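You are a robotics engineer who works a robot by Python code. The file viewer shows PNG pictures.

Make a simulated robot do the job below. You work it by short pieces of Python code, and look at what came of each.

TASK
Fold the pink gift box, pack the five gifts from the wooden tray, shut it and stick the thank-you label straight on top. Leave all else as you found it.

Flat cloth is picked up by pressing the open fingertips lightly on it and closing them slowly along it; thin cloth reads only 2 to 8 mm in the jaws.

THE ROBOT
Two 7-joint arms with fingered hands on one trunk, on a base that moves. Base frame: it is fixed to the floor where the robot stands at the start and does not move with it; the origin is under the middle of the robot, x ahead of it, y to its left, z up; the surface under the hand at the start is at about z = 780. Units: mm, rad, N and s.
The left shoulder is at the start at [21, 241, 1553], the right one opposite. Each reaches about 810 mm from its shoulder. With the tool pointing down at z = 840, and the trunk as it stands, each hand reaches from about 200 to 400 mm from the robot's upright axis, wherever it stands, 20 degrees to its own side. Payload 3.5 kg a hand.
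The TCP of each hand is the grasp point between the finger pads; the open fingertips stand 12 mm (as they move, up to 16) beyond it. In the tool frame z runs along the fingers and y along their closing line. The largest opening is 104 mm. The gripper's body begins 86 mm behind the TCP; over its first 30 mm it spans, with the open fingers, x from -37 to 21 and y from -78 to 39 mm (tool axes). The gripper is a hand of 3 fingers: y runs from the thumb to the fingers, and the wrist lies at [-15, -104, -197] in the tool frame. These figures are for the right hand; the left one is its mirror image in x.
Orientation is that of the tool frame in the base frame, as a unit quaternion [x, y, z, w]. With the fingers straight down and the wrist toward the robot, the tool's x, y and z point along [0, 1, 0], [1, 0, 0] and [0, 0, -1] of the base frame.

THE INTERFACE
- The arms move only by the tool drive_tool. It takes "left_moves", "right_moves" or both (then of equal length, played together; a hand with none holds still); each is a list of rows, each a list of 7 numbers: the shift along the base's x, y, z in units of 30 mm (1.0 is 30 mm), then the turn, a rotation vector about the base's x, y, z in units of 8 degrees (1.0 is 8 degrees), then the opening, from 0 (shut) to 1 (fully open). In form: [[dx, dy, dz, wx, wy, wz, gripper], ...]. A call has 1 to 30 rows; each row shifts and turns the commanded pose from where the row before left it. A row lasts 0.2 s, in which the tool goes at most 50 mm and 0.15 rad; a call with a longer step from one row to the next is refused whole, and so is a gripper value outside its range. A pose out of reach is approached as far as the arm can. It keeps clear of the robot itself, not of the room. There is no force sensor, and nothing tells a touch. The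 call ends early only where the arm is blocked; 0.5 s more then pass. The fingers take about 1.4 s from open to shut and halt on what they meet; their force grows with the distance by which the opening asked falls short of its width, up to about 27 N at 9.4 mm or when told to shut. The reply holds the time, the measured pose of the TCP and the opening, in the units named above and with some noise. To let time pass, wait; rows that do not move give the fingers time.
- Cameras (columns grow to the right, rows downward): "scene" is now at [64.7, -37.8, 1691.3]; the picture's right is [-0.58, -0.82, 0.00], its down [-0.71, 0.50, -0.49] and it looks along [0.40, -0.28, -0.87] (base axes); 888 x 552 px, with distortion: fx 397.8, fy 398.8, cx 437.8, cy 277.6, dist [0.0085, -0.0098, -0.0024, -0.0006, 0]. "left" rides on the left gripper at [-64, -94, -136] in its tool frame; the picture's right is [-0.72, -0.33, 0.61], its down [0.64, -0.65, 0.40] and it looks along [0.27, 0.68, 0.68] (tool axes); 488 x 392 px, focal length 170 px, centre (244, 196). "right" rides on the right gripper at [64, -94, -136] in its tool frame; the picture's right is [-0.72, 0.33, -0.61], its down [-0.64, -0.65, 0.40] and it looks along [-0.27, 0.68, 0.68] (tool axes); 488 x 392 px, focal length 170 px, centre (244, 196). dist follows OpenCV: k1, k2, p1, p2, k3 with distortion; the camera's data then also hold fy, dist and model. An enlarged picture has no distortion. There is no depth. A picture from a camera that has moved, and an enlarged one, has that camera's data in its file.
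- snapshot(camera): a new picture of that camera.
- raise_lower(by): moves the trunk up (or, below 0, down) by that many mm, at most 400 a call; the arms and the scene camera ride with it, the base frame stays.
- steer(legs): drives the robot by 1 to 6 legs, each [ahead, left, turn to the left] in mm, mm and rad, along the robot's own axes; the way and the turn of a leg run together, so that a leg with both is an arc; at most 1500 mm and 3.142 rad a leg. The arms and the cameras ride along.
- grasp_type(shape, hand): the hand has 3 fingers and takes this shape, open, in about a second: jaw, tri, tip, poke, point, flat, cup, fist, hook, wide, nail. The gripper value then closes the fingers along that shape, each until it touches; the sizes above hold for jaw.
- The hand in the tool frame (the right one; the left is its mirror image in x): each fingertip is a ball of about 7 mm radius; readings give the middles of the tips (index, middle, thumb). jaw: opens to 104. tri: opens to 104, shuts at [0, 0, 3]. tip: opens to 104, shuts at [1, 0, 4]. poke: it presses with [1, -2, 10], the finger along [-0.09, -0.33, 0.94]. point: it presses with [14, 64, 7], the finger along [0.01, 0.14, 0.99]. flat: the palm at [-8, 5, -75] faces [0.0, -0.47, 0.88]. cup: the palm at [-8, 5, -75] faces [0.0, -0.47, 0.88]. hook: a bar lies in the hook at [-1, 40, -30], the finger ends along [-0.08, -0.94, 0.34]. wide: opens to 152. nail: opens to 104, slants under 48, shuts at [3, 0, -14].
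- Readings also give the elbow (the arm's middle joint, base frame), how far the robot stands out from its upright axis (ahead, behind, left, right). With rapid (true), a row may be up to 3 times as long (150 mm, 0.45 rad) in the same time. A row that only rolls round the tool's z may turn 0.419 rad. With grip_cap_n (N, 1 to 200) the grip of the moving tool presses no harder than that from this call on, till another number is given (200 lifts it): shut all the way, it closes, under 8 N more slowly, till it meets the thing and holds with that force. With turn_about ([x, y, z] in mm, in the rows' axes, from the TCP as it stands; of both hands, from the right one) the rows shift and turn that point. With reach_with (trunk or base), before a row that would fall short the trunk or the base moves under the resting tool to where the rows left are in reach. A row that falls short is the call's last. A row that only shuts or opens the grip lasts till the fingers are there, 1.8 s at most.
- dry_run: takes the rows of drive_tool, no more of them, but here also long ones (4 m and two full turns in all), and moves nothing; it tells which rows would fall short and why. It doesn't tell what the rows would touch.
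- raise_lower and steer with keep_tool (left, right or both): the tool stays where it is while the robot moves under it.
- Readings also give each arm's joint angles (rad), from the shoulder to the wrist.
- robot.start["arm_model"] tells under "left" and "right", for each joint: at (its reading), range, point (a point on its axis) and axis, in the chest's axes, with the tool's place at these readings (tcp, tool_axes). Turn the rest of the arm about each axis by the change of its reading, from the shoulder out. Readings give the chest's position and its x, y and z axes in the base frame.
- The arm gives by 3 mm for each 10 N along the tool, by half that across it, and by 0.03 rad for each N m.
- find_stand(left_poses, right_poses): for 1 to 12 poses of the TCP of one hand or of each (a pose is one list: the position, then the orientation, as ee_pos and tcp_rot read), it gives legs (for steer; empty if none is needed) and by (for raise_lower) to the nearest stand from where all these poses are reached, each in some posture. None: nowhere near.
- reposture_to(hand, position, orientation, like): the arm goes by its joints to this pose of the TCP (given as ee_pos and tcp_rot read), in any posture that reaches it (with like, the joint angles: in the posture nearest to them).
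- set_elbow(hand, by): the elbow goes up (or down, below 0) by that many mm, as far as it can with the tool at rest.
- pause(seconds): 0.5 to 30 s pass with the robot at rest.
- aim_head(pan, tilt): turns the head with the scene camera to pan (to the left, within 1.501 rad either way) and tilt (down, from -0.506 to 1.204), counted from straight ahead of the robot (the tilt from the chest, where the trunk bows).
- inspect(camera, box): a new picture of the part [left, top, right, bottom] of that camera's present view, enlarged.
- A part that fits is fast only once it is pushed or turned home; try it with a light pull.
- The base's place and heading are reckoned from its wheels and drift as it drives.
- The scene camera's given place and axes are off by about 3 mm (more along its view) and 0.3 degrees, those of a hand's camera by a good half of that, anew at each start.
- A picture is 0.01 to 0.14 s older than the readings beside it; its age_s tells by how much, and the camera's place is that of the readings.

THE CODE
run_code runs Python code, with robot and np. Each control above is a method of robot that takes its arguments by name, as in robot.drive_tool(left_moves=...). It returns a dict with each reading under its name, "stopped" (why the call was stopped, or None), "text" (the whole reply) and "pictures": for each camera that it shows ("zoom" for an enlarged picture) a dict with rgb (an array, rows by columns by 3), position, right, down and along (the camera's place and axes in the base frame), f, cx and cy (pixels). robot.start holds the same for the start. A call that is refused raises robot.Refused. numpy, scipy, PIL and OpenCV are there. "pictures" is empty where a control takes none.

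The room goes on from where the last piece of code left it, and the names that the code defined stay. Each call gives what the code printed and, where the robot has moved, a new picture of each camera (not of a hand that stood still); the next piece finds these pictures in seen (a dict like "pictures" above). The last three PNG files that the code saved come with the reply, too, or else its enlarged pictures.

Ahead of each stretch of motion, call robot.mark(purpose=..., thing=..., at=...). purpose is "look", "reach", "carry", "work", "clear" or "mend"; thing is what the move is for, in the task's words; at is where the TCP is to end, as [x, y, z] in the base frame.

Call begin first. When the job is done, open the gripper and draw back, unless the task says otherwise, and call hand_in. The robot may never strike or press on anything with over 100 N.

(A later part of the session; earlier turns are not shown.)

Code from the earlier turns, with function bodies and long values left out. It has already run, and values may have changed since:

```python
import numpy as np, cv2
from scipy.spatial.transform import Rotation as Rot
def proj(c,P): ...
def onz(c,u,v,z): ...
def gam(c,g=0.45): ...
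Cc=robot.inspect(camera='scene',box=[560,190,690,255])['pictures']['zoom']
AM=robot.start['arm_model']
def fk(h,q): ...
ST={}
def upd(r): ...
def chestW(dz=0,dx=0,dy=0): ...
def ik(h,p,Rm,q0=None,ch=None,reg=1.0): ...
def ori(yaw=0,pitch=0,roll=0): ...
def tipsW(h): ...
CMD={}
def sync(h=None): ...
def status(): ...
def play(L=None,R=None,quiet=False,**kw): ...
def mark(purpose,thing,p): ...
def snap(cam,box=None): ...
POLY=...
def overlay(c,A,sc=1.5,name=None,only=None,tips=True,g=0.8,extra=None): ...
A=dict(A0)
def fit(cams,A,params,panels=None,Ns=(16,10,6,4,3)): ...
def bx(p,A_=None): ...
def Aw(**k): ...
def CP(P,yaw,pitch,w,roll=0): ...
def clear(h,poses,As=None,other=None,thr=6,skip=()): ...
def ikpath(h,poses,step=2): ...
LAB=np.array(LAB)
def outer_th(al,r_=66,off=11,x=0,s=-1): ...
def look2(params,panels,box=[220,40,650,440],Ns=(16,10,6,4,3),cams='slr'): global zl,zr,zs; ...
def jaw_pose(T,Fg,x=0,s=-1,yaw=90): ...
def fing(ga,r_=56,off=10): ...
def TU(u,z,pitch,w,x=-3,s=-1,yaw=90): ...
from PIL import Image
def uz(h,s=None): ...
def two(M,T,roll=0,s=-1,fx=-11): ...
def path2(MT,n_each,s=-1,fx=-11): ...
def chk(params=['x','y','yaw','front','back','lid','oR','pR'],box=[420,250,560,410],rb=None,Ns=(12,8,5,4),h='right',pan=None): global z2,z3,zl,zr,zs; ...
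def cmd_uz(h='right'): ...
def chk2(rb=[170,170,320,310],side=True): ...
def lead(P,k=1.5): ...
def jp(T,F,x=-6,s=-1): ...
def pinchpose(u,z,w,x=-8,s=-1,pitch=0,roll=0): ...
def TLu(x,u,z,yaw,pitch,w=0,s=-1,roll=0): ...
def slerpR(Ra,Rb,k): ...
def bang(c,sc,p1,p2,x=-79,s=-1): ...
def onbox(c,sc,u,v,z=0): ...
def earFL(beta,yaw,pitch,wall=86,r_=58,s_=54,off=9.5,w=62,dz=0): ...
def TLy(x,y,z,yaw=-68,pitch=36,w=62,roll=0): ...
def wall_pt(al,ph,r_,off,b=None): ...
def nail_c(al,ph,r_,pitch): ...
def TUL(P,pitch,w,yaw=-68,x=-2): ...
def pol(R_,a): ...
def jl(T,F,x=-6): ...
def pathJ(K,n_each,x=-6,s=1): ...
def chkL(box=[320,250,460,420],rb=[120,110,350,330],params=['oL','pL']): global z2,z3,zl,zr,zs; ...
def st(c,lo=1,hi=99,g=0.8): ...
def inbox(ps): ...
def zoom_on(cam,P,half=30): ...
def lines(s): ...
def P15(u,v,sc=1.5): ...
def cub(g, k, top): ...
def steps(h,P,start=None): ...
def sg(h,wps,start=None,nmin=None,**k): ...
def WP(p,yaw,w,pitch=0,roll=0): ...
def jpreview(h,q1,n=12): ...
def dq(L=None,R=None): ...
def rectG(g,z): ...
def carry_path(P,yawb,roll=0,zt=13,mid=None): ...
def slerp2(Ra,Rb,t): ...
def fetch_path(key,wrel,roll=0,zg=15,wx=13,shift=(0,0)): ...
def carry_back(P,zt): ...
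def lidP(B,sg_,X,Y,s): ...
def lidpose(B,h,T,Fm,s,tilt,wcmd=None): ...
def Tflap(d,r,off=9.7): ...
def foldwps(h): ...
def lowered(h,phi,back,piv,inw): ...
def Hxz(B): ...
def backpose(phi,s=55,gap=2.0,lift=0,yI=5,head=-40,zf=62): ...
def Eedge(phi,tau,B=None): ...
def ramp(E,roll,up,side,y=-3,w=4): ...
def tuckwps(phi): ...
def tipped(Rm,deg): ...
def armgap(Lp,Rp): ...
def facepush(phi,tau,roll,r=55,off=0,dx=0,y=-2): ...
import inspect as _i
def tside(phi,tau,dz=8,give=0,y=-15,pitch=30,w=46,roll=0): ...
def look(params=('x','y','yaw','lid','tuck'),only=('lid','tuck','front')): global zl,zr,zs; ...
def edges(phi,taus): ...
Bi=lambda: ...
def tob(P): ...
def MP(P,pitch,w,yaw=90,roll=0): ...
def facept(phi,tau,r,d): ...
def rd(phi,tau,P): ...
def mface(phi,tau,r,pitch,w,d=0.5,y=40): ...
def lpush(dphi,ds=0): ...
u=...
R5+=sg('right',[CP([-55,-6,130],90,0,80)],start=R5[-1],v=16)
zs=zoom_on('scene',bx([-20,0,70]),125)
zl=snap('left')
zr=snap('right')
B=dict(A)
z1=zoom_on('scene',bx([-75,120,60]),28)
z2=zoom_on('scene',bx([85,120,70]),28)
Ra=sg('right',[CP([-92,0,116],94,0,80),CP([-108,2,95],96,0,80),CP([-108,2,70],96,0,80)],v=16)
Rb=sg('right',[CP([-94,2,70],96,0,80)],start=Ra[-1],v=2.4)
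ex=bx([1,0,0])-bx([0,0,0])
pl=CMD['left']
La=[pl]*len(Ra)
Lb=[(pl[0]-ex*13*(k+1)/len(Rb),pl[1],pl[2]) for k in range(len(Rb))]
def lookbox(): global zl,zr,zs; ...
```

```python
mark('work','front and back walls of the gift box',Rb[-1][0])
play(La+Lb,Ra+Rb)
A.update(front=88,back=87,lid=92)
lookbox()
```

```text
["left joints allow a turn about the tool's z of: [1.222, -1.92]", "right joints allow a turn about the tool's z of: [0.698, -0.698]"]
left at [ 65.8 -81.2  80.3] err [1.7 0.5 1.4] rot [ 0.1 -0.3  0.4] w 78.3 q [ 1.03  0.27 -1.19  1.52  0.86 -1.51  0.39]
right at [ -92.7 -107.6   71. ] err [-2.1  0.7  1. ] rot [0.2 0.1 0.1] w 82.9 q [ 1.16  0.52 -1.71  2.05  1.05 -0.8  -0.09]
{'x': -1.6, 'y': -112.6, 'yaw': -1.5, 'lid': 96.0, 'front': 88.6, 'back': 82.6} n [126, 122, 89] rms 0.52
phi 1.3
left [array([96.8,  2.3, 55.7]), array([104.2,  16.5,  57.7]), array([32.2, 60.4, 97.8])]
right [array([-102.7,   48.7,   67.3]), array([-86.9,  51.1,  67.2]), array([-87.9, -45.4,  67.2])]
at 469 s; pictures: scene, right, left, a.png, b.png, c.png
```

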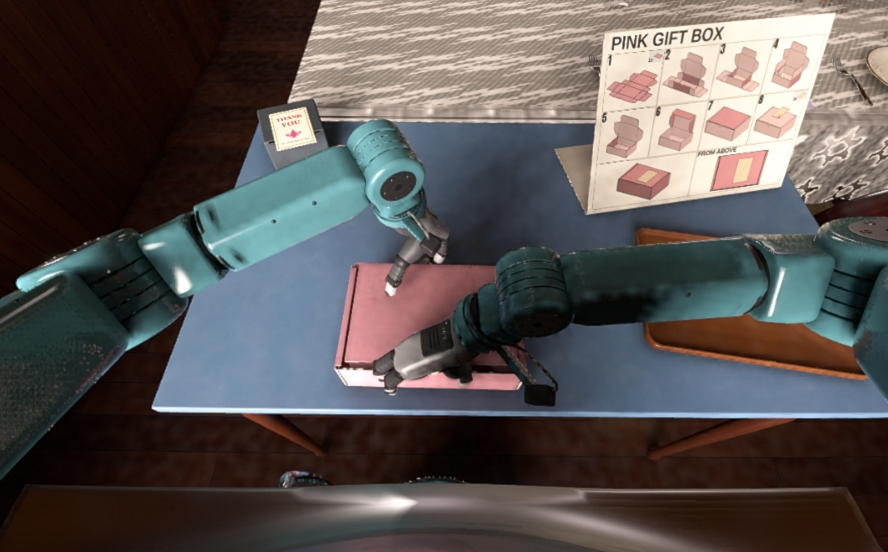

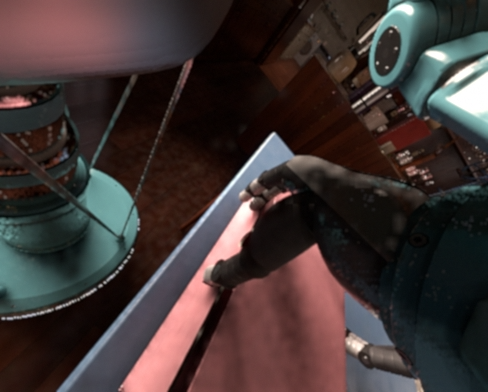

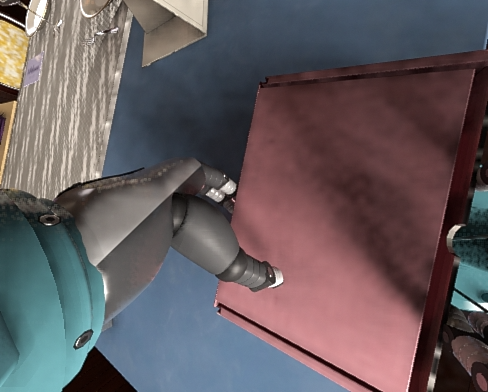

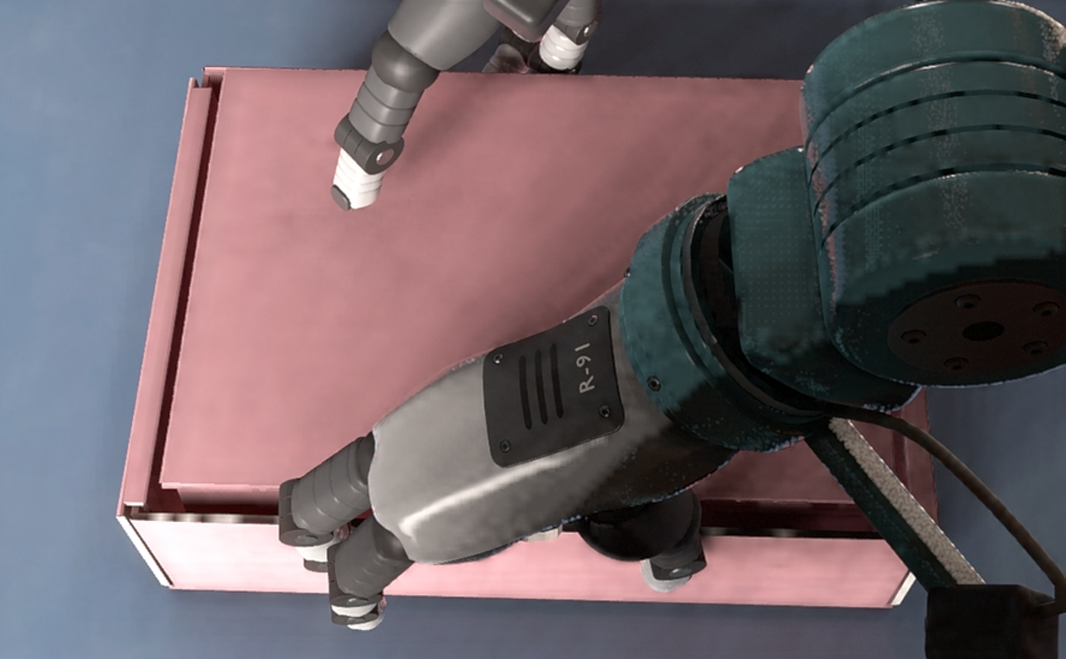

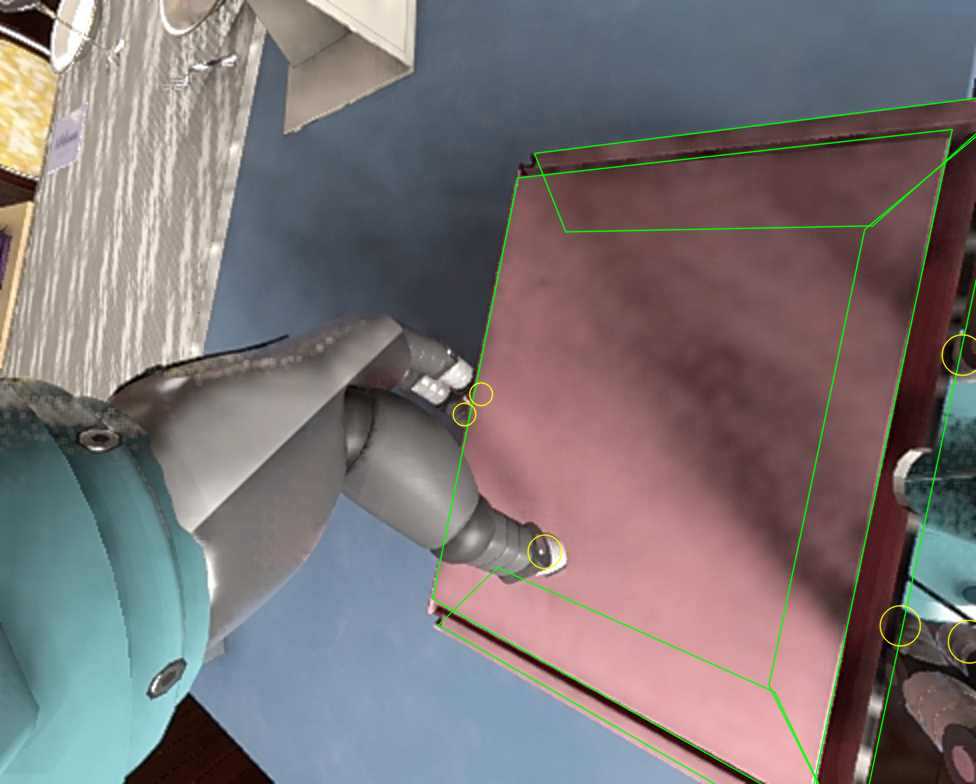

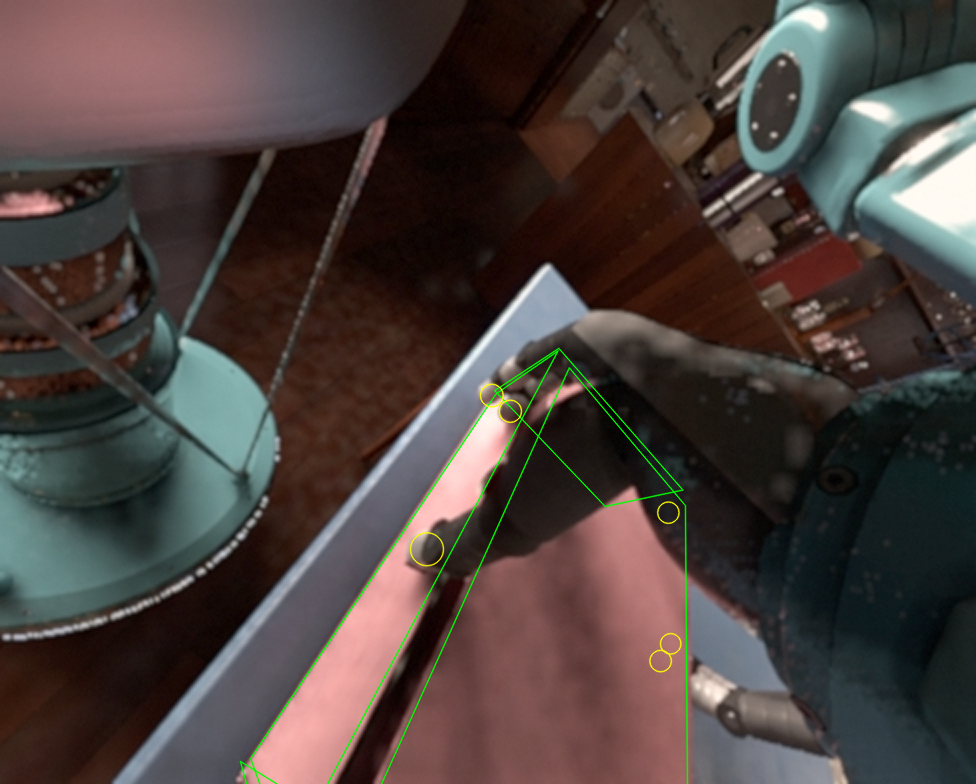

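```python
pl=CMD['left']
Lb=[(pl[0]-ex*10*(k+1)/5,pl[1],pl[2]) for k in range(5)]
print(dq(Lb,None))
mark('work','back wall of the gift box',Lb[-1][0])
play(Lb,None)
A.update(front=90,back=85,lid=94)
lookbox()
```

```text
every row is in reach
["left joints allow a turn about the tool's z of: [1.396, -1.92]"]
left at [ 57.8 -81.7  81. ] err [ 3.7 -0.3  2.1] rot [-0.1 -0.7  0.7] w 78.4 q [ 1.02  0.28 -1.2   1.57  0.85 -1.52  0.41]
right at [ -94.1 -107.    70.2] err [-3.5  1.3  0.2] rot [0.2 0.3 0.2] w 78.7 q [ 1.16  0.52 -1.71  2.05  1.06 -0.8  -0.09]
{'x': -2.9, 'y': -111.5, 'yaw': -1.7, 'lid': 89.8, 'front': 90.6, 'back': 89.3} n [100, 116, 69] rms 0.58
phi 0.9
left [array([88.,  1., 58.]), array([97.7, 15.2, 58.7]), array([25.1, 58.6, 98.2])]
right [array([-102.6,   46.6,   66.7]), array([-87.3,  49.5,  65.6]), array([-89.2, -42.4,  65.5])]
at 470 s; pictures: scene, left, a.png, b.png, c.png
```

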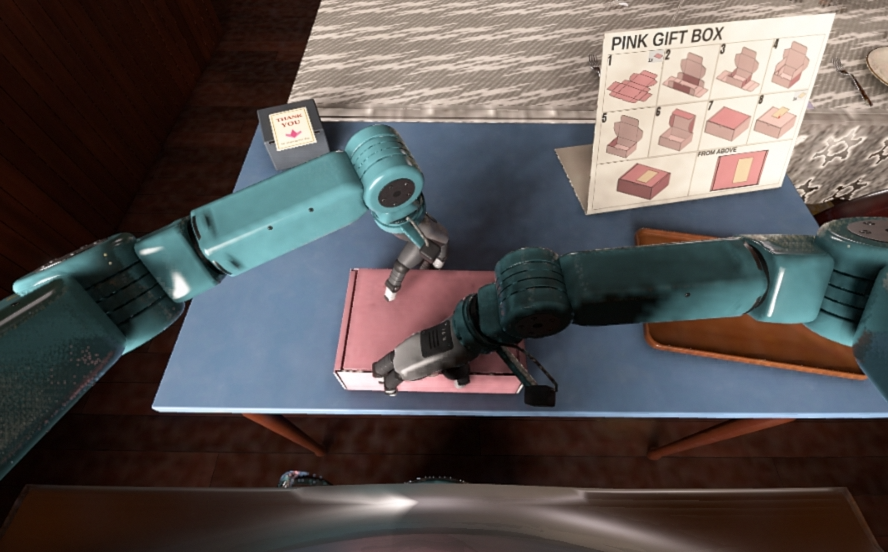

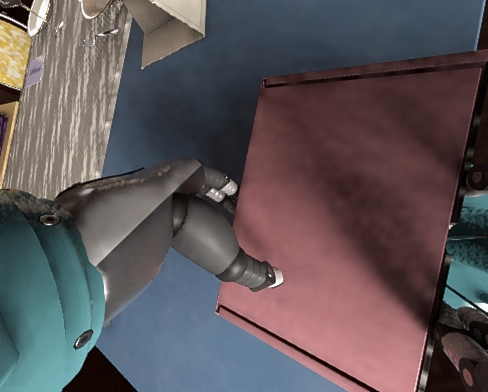

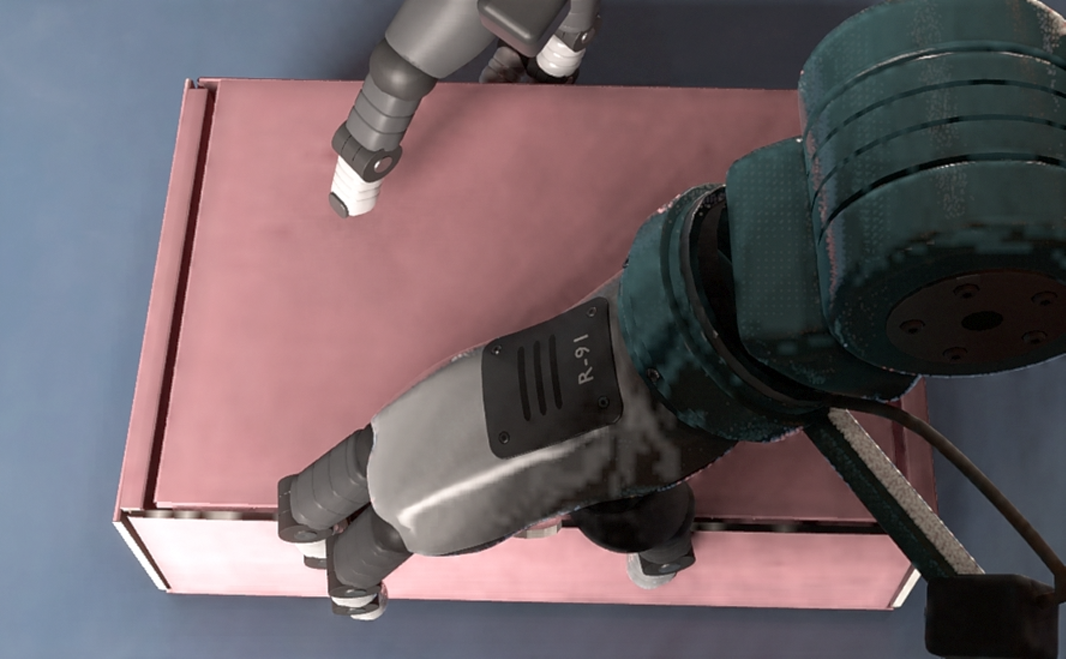

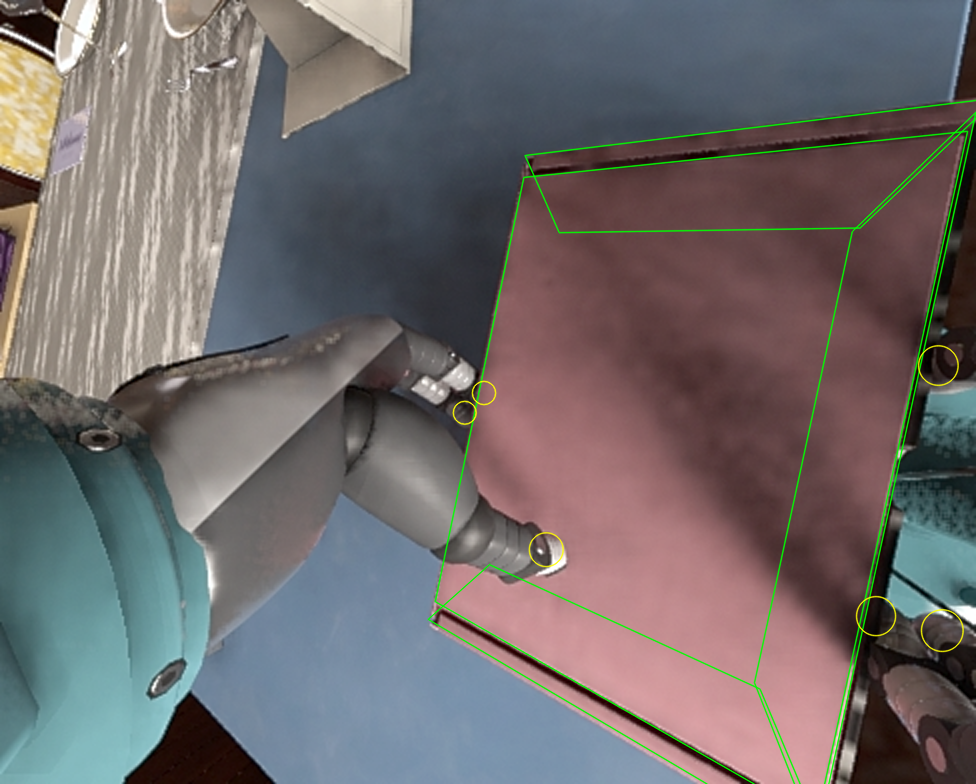

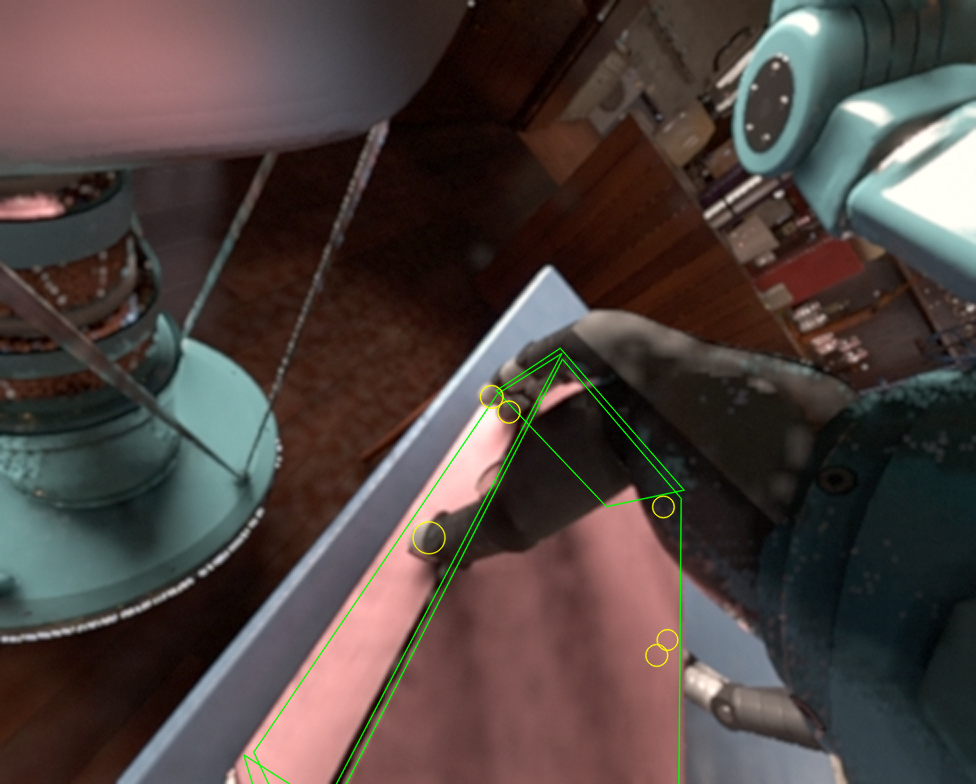

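```python
zL=zoom_on('scene',[425,172,50],62)
Image.fromarray(gam(zL,0.75)['rgb']).save('a.png')
print(LAB,zL['position'])
overlay(zL,None,1,'b.png',extra=[LAB],tips=False)
cl=snap('left');print(proj(cl,np.array(LAB)),proj(snap('right'),np.array(LAB)))
```

```text
[[354.36 188.92  71.13]
 [380.9  117.14  71.08]
 [487.35 156.21  71.12]
 [461.77 227.64  71.29]] [-256.68 -119.18  597.74]
[[ 76.84 336.42]
 [ 77.32 291.27]
 [ 50.84 289.37]
 [ 49.3  328.24]] [[393.41 256.59]
 [405.33 287.02]
 [420.21 295.61]
 [408.36 267.57]]
at 470 s; pictures: a.png, b.png
```

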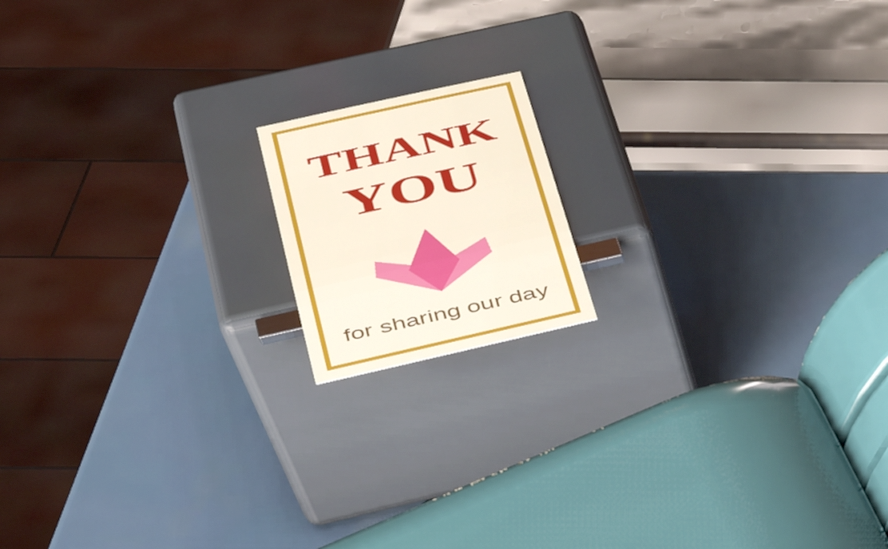

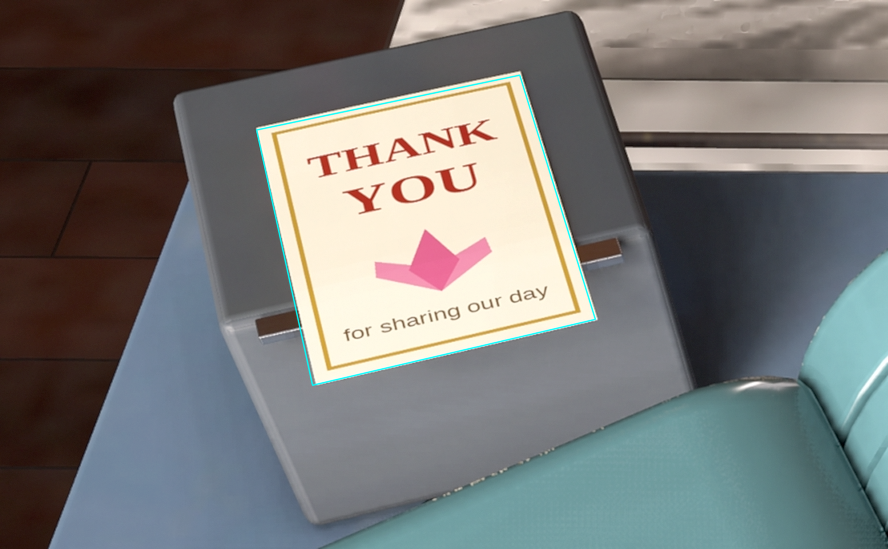

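```python
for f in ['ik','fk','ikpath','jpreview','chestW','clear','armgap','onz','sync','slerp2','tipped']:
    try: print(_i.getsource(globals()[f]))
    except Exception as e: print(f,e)
LC=np.array([onz(zL,uv,71.1) for uv in [(315.5,384),(597,320.5),(521,71),(257,127)]]);print(LC.round(1))
u=(LC[3]+LC[2]-LC[0]-LC[1]);u/=np.linalg.norm(u);n0=(LC[0]+LC[1])/2;vv=np.array([-u[1],u[0],0]);print('yaw',np.degrees(np.arctan2(u[1],u[0])),n0)
for nm,uv,z in [('plateL',(258,336),70),('plateR',(621,254),70),('plateLb',(256,319),70),('topL',(222,322),70),('topR',(645,226),70),('backL',(176,96),70),('backR',(578,12),70),('botL',(312,523),-2.7)]:
    P=onz(zL,uv,z)-n0;print(nm,round(P@u,1),round(P@vv,1))
print([ (j['range']) for j in robot.start['arm_model']['left']['joints']] if 'joints' in robot.start['arm_model']['left'] else robot.start['arm_model']['left'])
```

```text
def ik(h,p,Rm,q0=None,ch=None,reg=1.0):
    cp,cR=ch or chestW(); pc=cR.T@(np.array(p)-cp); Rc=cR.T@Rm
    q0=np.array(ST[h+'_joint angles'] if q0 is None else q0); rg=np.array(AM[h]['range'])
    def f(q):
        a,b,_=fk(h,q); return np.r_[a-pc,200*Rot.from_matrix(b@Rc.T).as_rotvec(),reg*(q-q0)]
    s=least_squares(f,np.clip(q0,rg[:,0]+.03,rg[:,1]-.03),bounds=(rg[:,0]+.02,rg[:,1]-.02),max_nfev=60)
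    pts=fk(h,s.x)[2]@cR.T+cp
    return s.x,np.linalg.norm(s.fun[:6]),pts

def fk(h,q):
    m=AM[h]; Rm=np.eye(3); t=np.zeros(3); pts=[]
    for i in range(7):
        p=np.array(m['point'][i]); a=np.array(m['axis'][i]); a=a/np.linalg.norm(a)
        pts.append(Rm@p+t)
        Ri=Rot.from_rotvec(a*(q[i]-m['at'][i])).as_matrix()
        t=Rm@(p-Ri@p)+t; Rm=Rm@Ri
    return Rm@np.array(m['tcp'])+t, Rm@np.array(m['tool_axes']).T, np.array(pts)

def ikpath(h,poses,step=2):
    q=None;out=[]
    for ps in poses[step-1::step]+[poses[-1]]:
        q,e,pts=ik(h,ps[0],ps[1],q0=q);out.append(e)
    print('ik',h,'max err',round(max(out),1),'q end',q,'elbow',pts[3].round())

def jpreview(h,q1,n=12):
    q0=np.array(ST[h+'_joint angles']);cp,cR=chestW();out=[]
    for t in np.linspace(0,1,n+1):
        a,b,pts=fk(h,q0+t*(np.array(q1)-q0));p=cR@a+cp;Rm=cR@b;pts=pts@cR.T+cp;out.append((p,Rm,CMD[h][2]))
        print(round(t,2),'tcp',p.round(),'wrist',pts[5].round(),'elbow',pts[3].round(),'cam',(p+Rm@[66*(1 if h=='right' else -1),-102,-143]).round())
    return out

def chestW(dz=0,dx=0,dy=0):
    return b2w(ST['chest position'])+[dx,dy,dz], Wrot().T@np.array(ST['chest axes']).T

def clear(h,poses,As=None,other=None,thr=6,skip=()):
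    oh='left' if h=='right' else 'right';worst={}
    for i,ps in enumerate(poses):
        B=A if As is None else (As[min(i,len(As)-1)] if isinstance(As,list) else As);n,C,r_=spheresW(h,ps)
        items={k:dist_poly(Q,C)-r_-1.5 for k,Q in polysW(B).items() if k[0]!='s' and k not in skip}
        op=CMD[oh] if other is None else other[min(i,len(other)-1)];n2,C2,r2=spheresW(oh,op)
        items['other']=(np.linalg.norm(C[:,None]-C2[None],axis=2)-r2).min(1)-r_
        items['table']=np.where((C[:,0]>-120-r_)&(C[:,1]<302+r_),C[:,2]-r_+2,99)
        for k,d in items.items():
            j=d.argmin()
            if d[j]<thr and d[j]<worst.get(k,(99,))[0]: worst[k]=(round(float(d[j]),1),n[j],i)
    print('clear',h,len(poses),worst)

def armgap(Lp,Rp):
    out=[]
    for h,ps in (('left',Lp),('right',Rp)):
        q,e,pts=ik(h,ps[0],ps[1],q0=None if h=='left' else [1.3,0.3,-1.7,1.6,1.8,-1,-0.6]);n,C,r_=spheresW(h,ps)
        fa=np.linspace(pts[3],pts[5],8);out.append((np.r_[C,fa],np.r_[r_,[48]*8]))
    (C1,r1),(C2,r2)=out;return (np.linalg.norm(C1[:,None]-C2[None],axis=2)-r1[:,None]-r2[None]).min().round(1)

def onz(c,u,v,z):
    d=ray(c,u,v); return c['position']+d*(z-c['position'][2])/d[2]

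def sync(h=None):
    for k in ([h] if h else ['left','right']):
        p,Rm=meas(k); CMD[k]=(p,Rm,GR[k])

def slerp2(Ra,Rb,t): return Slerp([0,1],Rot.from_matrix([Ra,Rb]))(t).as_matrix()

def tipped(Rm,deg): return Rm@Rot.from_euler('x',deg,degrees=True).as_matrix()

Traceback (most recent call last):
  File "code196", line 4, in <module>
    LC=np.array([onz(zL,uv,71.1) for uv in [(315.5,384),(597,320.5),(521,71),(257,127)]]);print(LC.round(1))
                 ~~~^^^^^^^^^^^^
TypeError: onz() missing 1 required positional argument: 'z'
at 470 s; pictures: none, as the robot has not moved
```

```python
LC=np.array([onz(zL,*uv,71.1) for uv in [(315.5,384),(597,320.5),(521,71),(257,127)]]);print(LC.round(1))
u=(LC[3]+LC[2]-LC[0]-LC[1]);u/=np.linalg.norm(u);n0=(LC[0]+LC[1])/2;vv=np.array([-u[1],u[0],0]);LY=np.degrees(np.arctan2(u[1],u[0]));print('yaw',LY,n0)
for nm,uv,z in [('plateL',(258,336),70),('plateR',(621,254),70),('plateLb',(256,319),70),('topL',(222,322),70),('topR',(645,226),70),('backL',(176,96),70),('backR',(578,12),70),('botL',(312,523),-2.7)]:
    P=onz(zL,*uv,z)-n0;print(nm,round(P@u,1),round(P@vv,1))
print(np.round(AM['left']['range'],2).tolist());print(chestW())
def lab_ori(yaw,pitch,beta=0,flip=False):
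    Rm=ori(yaw,pitch)
    if flip: Rm=ori(yaw,pitch)@Rot.from_euler('z',180,degrees=True).as_matrix()
    return Rm@Rot.from_euler('y',beta,degrees=True).as_matrix()
rng=np.random.default_rng(0);rg=np.array(AM['left']['range'])
def sols(h,p,Rm,ch,n=12):
    out=[]
    for i in range(n):
        q0=np.array(ST[h+'_joint angles']) if i==0 else rng.uniform(np.array(AM[h]['range'])[:,0],np.array(AM[h]['range'])[:,1])
        q,e,pts=ik(h,p,Rm,q0=q0,ch=ch,reg=0.3)
        if e<2: out.append((q.round(2),pts[3].round(),pts[5].round()))
    return out
G=n0+11*u
for nm,Rm in [('under60',lab_ori(LY,60)),('under58b+',lab_ori(LY,58,25)),('under58b-',lab_ori(LY,58,-25)),('over90',lab_ori(LY,90,0,True)),('over90b+',lab_ori(LY,90,30,True)),('over90b-',lab_ori(LY,90,-30,True))]:
    print(nm,'wrist',(G+Rm@[15,-104,-197]).round(),'cam',(G+Rm@[-66,-102,-143]).round())
    for s in sols('left',G,Rm,chestW(-100,30),6)[:3]: print('   ',s)
```

```text
[[354.7 188.   71.1]
 [380.2 116.4  71.1]
 [489.1 155.9  71.1]
 [463.1 227.7  71.1]]
yaw 20.023980124236115 [367.41 152.2   71.1 ]
plateL 26.4 50.1
plateR 26.3 -49.6
plateLb 33.6 49.7
topL 35.5 58.6
topR 35.9 -58.4
backL 139.9 58.6
backR 139.6 -59.3
botL 35.1 58.8
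[[-1.15, 2.97], [-0.4, 2.57], [-2.57, 2.57], [0.03, 2.51], [-2.86, 2.86], [-2.01, 2.01], [-3.0, 3.0]]
(array([-345.34, -119.72,  457.  ]), array([[ 0.99,  0.01,  0.1 ],
       [-0.01,  1.  , -0.  ],
       [-0.1 ,  0.  ,  0.99]]))
under60 wrist [163.  94.  80.] cam [236.  34.  54.]
    (array([ 1.02,  0.43, -1.34,  1.02, -0.85, -1.05,  2.06]), array([-62., 220., 187.]), array([163.,  94.,  79.]))
    (array([ 1.19,  0.44, -1.7 ,  1.02,  2.52,  1.16, -0.95]), array([-43., 222., 219.]), array([163.,  94.,  79.]))
    (array([ 0.64, -0.05,  0.  ,  1.02, -1.97, -0.4 ,  1.9 ]), array([-115.,  103.,  111.]), array([163.,  94.,  79.]))
under58b+ wrist [203.  18.  81.] cam [287.  -5.  38.]
    (array([ 1.17,  0.06, -1.57,  0.5 , -0.52, -1.29,  1.86]), array([-29., 110., 209.]), array([202.,  18.,  81.]))
    (array([ 1.04, -0.38,  1.03,  0.5 , -0.08,  0.81, -1.11]), array([-52.,  30., 197.]), array([202.,  18.,  81.]))
    (array([ 1.36, -0.03, -2.46,  0.5 , -2.84,  1.31, -1.05]), array([-15.,  93., 240.]), array([202.,  18.,  81.]))
under58b- wrist [156. 178.  74.] cam [201.  92.  68.]
    (array([ 0.79,  0.5 , -0.84,  1.03, -1.53, -0.48,  2.61]), array([-104.,  245.,  155.]), array([155., 178.,  74.]))
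    (array([ 0.85,  0.54, -0.99,  1.03, -1.42, -0.56,  2.62]), array([-98., 254., 167.]), array([155., 178.,  74.]))
    (array([ 1.04,  0.6 , -1.41,  1.03, -1.18, -0.73,  2.7 ]), array([-78., 267., 201.]), array([155., 178.,  74.]))
over90 wrist [198.  74. 175.] cam [221. 169. 173.]
    (array([ 1.52,  0.4 , -1.97,  1.09,  0.56, -0.89, -1.45]), array([-11., 213., 300.]), array([198.,  74., 175.]))
    (array([ 0.95,  0.28, -0.75,  1.09, -0.04, -1.06, -2.15]), array([-59., 185., 175.]), array([198.,  74., 175.]))
    (array([ 1.75,  0.22, -2.55,  1.09, -2.33,  0.7 ,  2.03]), array([  5., 170., 355.]), array([198.,  74., 176.]))
over90b+ wrist [181. 175. 175.] cam [248. 246. 173.]
    (array([ 1.73,  0.53, -2.42,  1.2 ,  0.24, -0.26, -1.18]), array([-23., 255., 350.]), array([181., 175., 176.]))
    (array([ 0.73,  0.09,  0.06,  1.2 , -2.84,  0.95, -0.32]), array([-94., 149., 129.]), array([181., 175., 175.]))
    (array([ 1.62, -0.38,  2.15,  1.2 , -0.55, -0.77,  1.37]), array([ -7.,  29., 323.]), array([181., 175., 176.]))
over90b- wrist [263.  -5. 175.] cam [235.  89. 173.]
at 470 s; pictures: none, as the robot has not moved
```

```python
BETA=20
RG=lab_ori(LY,90,BETA,True)
G=n0+9*u
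PRE=(G-48*u+[0,0,80],RG,34/104)
pl=CMD['left'];pr=CMD['right']
L0=[(pl[0]+ex*6+[0,0,0],pl[1],pl[2]),(pl[0]+ex*15+[0,0,4],pl[1],pl[2]),(pl[0]+ex*24+[0,3,22],pl[1],pl[2]),(pl[0]+ex*36+[0,10,50],pl[1],pl[2])]
qa,e,_=ik('left',L0[-1][0],L0[-1][1]);qb,e2,pts=ik('left',PRE[0],PRE[1],q0=[1.5,0.45,-1.9,1.3,0.4,-0.7,-1.3],reg=3);print(qa.round(2),e,qb.round(2),e2)
def jpath(h,qa,qb,pa,pb,n,lift=0):
    cp,cR=chestW();out=[]
    f=lambda q:(lambda a,b,_:(cR@a+cp,cR@b))(*fk(h,q))
    (p0,R0_),(p1,R1_)=f(qa),f(qb)
    for t in np.linspace(0,1,n+1)[1:]:
        p,Rm=f(qa+t*(qb-qa));dR=slerp2(pa[1]@R0_.T,pb[1]@R1_.T,t)
        out.append((p+(1-t)*(pa[0]-p0)+t*(pb[0]-p1)+[0,0,lift*np.sin(np.pi*t)],dR@Rm,pa[2]+(pb[2]-pa[2])*t))
    return out
J=jpath('left',qa,qb,L0[-1],PRE,24)
print(steps('left',J,L0[-1]))
for p in J[1::3]: print(p[0].round(),(p[0]+p[1]@[15,-104,-197]).round(),(p[0]+p[1]@[-66,-102,-143]).round())
print('total rot',np.degrees(Rot.from_matrix(RG@pl[1].T).magnitude()))
S=sg('left',[PRE],start=L0[-1],w=0.14);print(len(S),dq(L0+S,None));print(dq(L0+J,None))
for p in S[1::3]: print(p[0].round(),(p[0]+p[1]@[15,-104,-197]).round(),(p[0]+p[1]@[-66,-102,-143]).round())
ikpath('left',L0+S);ikpath('left',L0+J)
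for bx_ in (100,140):
  for be in (0,20):
    Rp=lab_ori(-1.7,106,be,True) ;Rp=ori(-1.7,74)@Rot.from_euler('z',180,degrees=True).as_matrix()@Rot.from_euler('y',be,degrees=True).as_matrix()
    P=np.array([bx_-45,-133,110.]);q,e,pts=ik('left',P,Rp,q0=qb,ch=chestW(-80,20));print(bx_,be,q.round(2),round(e,1),pts[3].round(),pts[5].round(),(P+Rp@[-66,-102,-143]).round())
```

```text
[ 1.13  0.27 -1.13  1.5   0.95 -1.59  0.33] 0.0016829909147681567 [ 1.53  0.57 -2.05  1.28  0.38 -0.61 -1.48] 0.021526229508955406
(np.float64(16.39051247683655), 0.11550273958131724)
[114. -55. 119.] [ 96. -51. 341.] [ 26. -84. 282.]
[152. -27. 109.] [100. -41. 325.] [ 35. -50. 253.]
[191.   4. 106.] [106. -26. 310.] [ 52.  -9. 231.]
[228.  34. 109.] [112.  -7. 295.] [ 74.  35. 216.]
[261.  63. 117.] [118.  17. 282.] [100.  82. 212.]
[290.  88. 129.] [124.  45. 271.] [128. 125. 217.]
[312. 111. 140.] [129.  77. 263.] [156. 164. 229.]
[327. 132. 149.] [133. 112. 257.] [181. 196. 247.]
total rot 145.16136550316966
19 every row is in reach
every row is in reach
[115. -50. 131.] [107. -64. 354.] [ 33. -87. 296.]
[153. -17. 135.] [117. -69. 349.] [ 46. -54. 284.]
[191.  17. 138.] [117. -60. 334.] [ 61. -11. 271.]
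[229.  50. 142.] [113. -34. 313.] [ 84.  42. 259.]
[267.  83. 145.] [112.  12. 289.] [114. 102. 252.]
[305. 117. 149.] [121.  75. 267.] [155. 164. 251.]
ik left max err 0.0 q end [ 1.47  0.59 -1.94  1.28  0.38 -0.63 -1.57] elbow [-66. 266. 391.]
ik left max err 0.0 q end [ 1.48  0.59 -1.96  1.28  0.38 -0.62 -1.56] elbow [-65. 265. 393.]
100 0 [ 1.62  0.04 -1.92  2.06  0.78 -1.61 -1.03] 0.0 [ -3. 103. 349.] [-106. -143.  265.] [-52. -64. 247.]
100 20 [ 1.64  0.27 -1.98  2.24  0.59 -1.31 -1.25] 0.0 [ -7. 173. 354.] [-98. -75. 263.] [-21. -20. 239.]
140 0 [ 1.64  0.07 -1.92  1.96  0.79 -1.5  -1.13] 0.0 [ -2. 113. 356.] [ -66. -143.  265.] [-12. -64. 247.]
140 20 [ 1.68  0.29 -1.98  2.12  0.63 -1.18 -1.34] 0.0 [ -7. 181. 364.] [-58. -75. 263.] [ 19. -20. 239.]
at 470 s; pictures: scene
```

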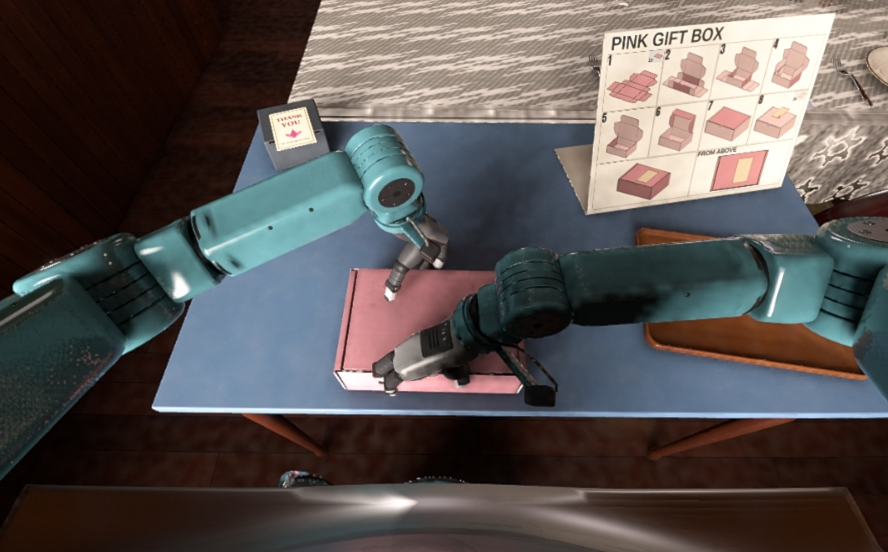

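```python
BETA=25
RG=lab_ori(LY,90,BETA,True)
G=n0+9.3*u
PRE=(G-50*u+[0,0,80],RG,34/104)
S=sg('left',[PRE],start=L0[-1],w=0.135);n=len(S)
S=[(p[0]+[0,0,22*np.sin(np.pi*min(1,(i+1)/n)**0.7)],p[1],p[2]) for i,p in enumerate(S)]
Lp=L0+S
D=133;k=11;prof=(1-np.cos(np.pi*np.arange(1,k+1)/k))/2*0.5+0.5*np.arange(1,k+1)/k
Rp_=[pr]*3+[(pr[0]+np.array([D*t,0,0]),pr[1],pr[2]) for t in prof]
e_=Rp_[-1];STB=WP([95,-290,235],80,40)
Rp_+=[(e_[0]+[-7,0,0],e_[1],e_[2]),(e_[0]+[-14,0,10],e_[1],e_[2])]
Rp_+=sg('right',[(e_[0]+[-14,-15,50],e_[1],e_[2]-0.1),STB],start=Rp_[-1],v=34)
As=[dict(A,x=A['x']+D*t) for t in [0]*3+list(prof)]
print(len(Lp),len(Rp_),steps('left',Lp),steps('right',Rp_))
clear('left',Lp[3:],As[3:],other=Rp_[3:],thr=25);clear('right',Rp_[15:],As[-1],other=Lp[15:],thr=25)
print([armgap(Lp[i],Rp_[min(i,len(Rp_)-1)]) for i in range(0,len(Lp),3)])
print(dq(Lp,Rp_))
```

```text
24 24 (np.float64(31.191367424067806), 0.13030401089799654) (np.float64(39.73786871804846), 0.03824045133428859)
clear left 21 {}
clear right 9 {'front': (7.1, 'tip', 0), 'lid': (9.0, 'thumb', 0), 'tuck': (8.9, 'tip', 0)}
[np.float64(41.4), np.float64(71.7), np.float64(81.0), np.float64(97.2), np.float64(85.8), np.float64(103.0), np.float64(109.8), np.float64(215.7)]
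every row is in reach
at 470 s; pictures: scene
```

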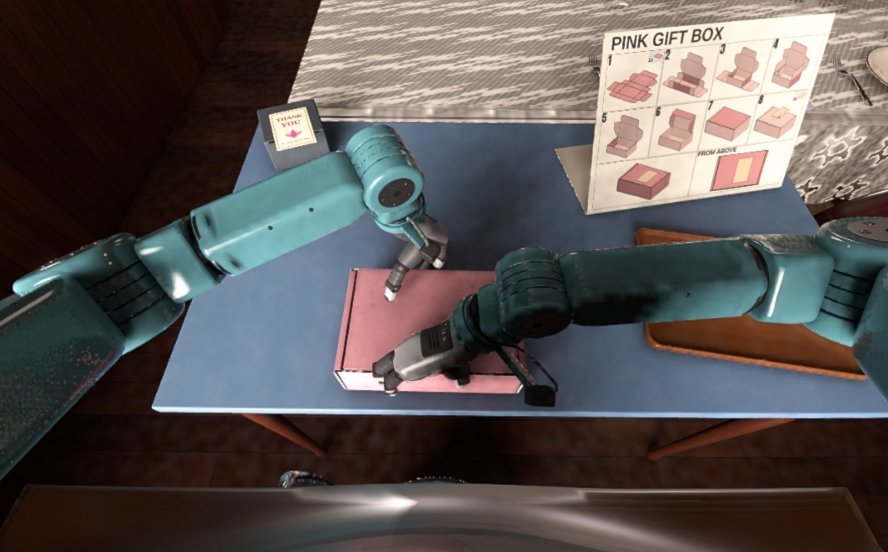

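```python
mark('reach','thank-you label (while the right hand slides the gift box in from the table edge)',Lp[-1][0])
play(Lp,Rp_)
A['x']+=D
zs=zoom_on('scene',bx([0,0,60]),110);zl=snap('left');zr=snap('right')
fit([zs,zr],A,['x','y','yaw','lid','front','back'],['lid','front','back','oL','oR'],Ns=(24,16,10,6,4,3));print('phi',round(180-A['back']-A['lid'],1))
overlay(zs,None,1.2,'a.png',tips=False);overlay(zl,None,2,'b.png',extra=[LC]);overlay(zr,A,2,'c.png',only=['lid','front','oL','oR'])
```

```text
["left joints allow a turn about the tool's z of: [2.094, -1.92]", "right joints allow a turn about the tool's z of: [3.316, -2.443]"]
left at [329.1 138.5 152.8] err [-0.1  0.3  1.7] rot [ 0.2  0.  -0. ] w 35.1 q [ 1.45  0.63 -1.92  1.29  0.39 -0.54 -1.66]
right at [  94.9 -290.7  234.2] err [-0.1 -0.7 -0.8] rot [ 0.6  0.1 -0. ] w 42.5 q [ 1.5   0.9  -1.42  1.72  1.87 -1.07 -0.69]
{'x': 132.5, 'y': -112.1, 'yaw': -2.3, 'lid': 96.4, 'front': 89.6, 'back': 87.2} n [184, 217] rms 0.35
phi -3.6
at 475 s; pictures: scene, right, left, a.png, b.png, c.png
```

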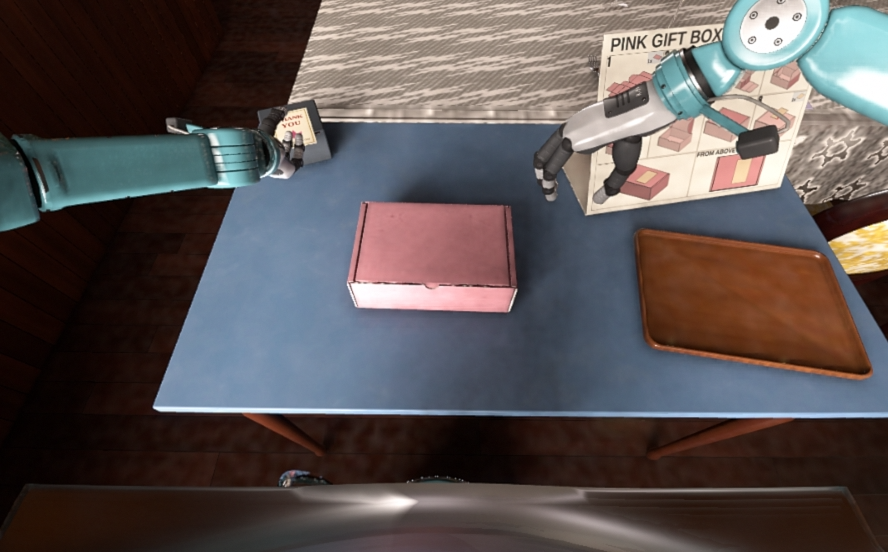

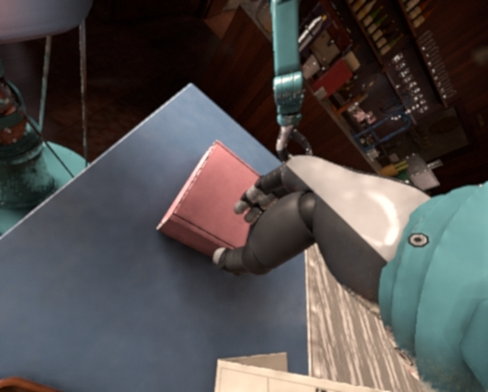

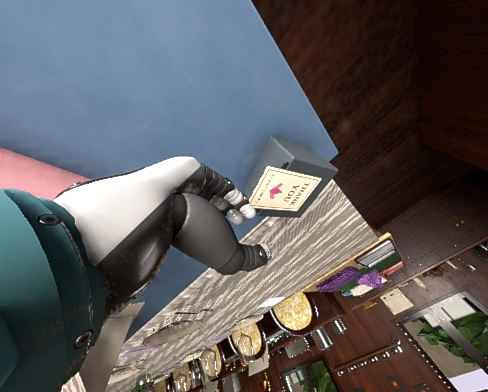

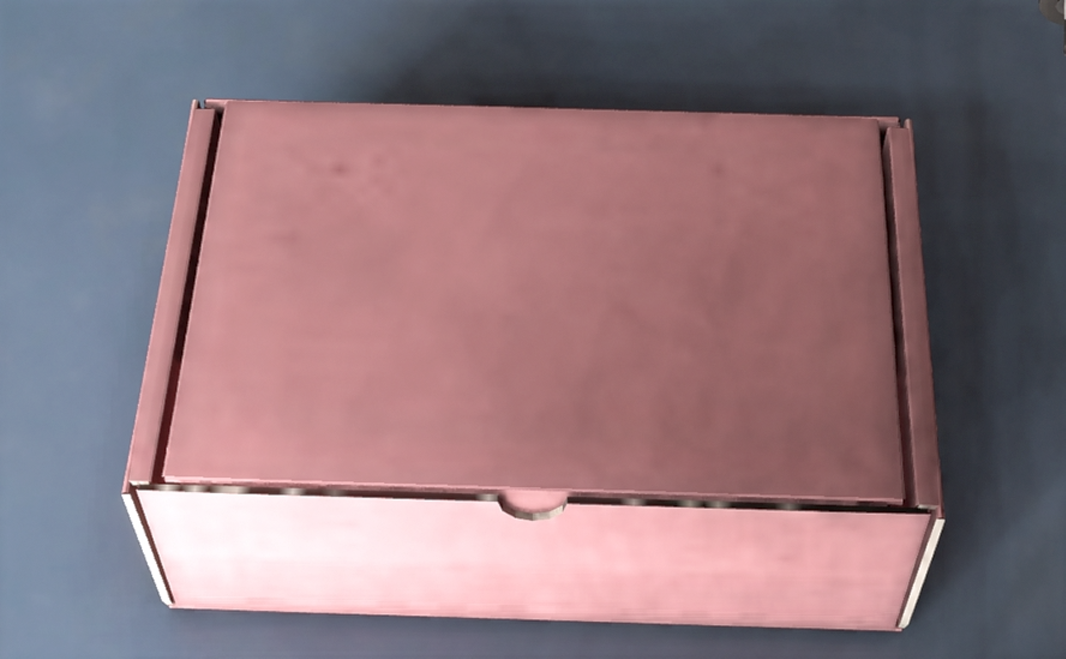

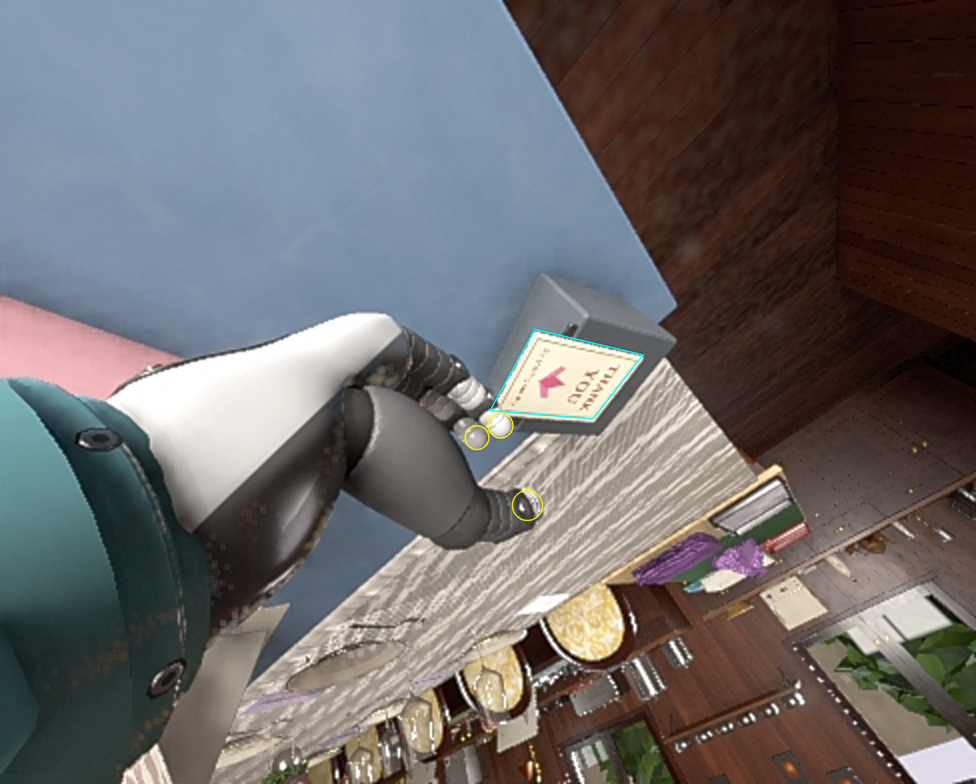

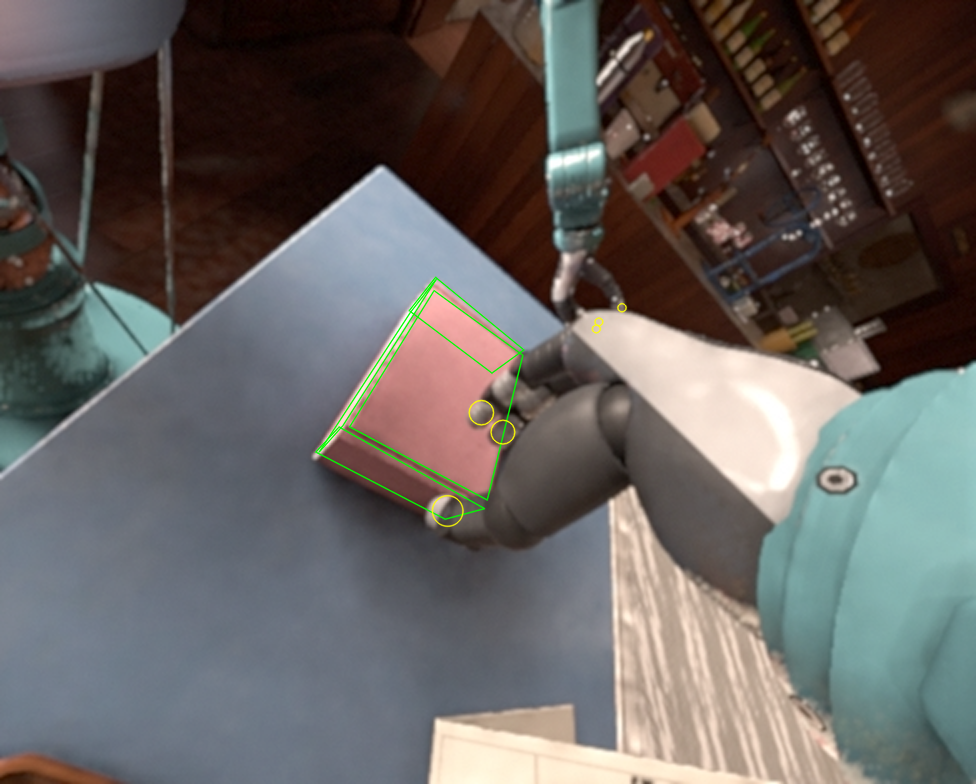

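```python
A.update(front=89.6,back=89,lid=90.2,tuck=90)
mark('reach','thank-you label',PRE[0]-[0,0,72])
r=upd(robot.raise_lower(by=-72));print(r['stopped'],[l for l in r['text'].split('\n') if 'trunk' in l or 'chest' in l]);sync();status()
zl=zoom_on('left',n0+45*u,62);zs=zoom_on('scene',n0+35*u,55)
overlay(zl,None,1,'a.png',extra=[LC]);overlay(zs,None,1,'b.png',extra=[LC]);print(tipsW('left').round(1))
```

```text
None ['trunk travel left (down, up): [-262.0, 492.0]', 'chest position: [606.4, -937.0, 1168.6]', 'chest axes: [[0.2199, 0.9623, -0.1598], [-0.9749, 0.2228, 0.0001], [0.0357, 0.1558, 0.9872]]']
left at [329.3 138.4  81.6] err [0. 0. 0.] rot [0. 0. 0.] w 35.1 q [ 1.41  0.72 -1.74  1.42  0.36 -0.64 -1.77]
right at [  94.1 -290.4  165.1] err [0. 0. 0.] rot [0. 0. 0.] w 40.8 q [ 1.15  0.83 -0.86  1.83  1.61 -1.36 -0.57]
[[334.2 144.   57.9]
 [332.3 127.2  57.2]
 [332.6 138.2 106.9]]
at 477 s; pictures: scene, right, left, a.png, b.png
```

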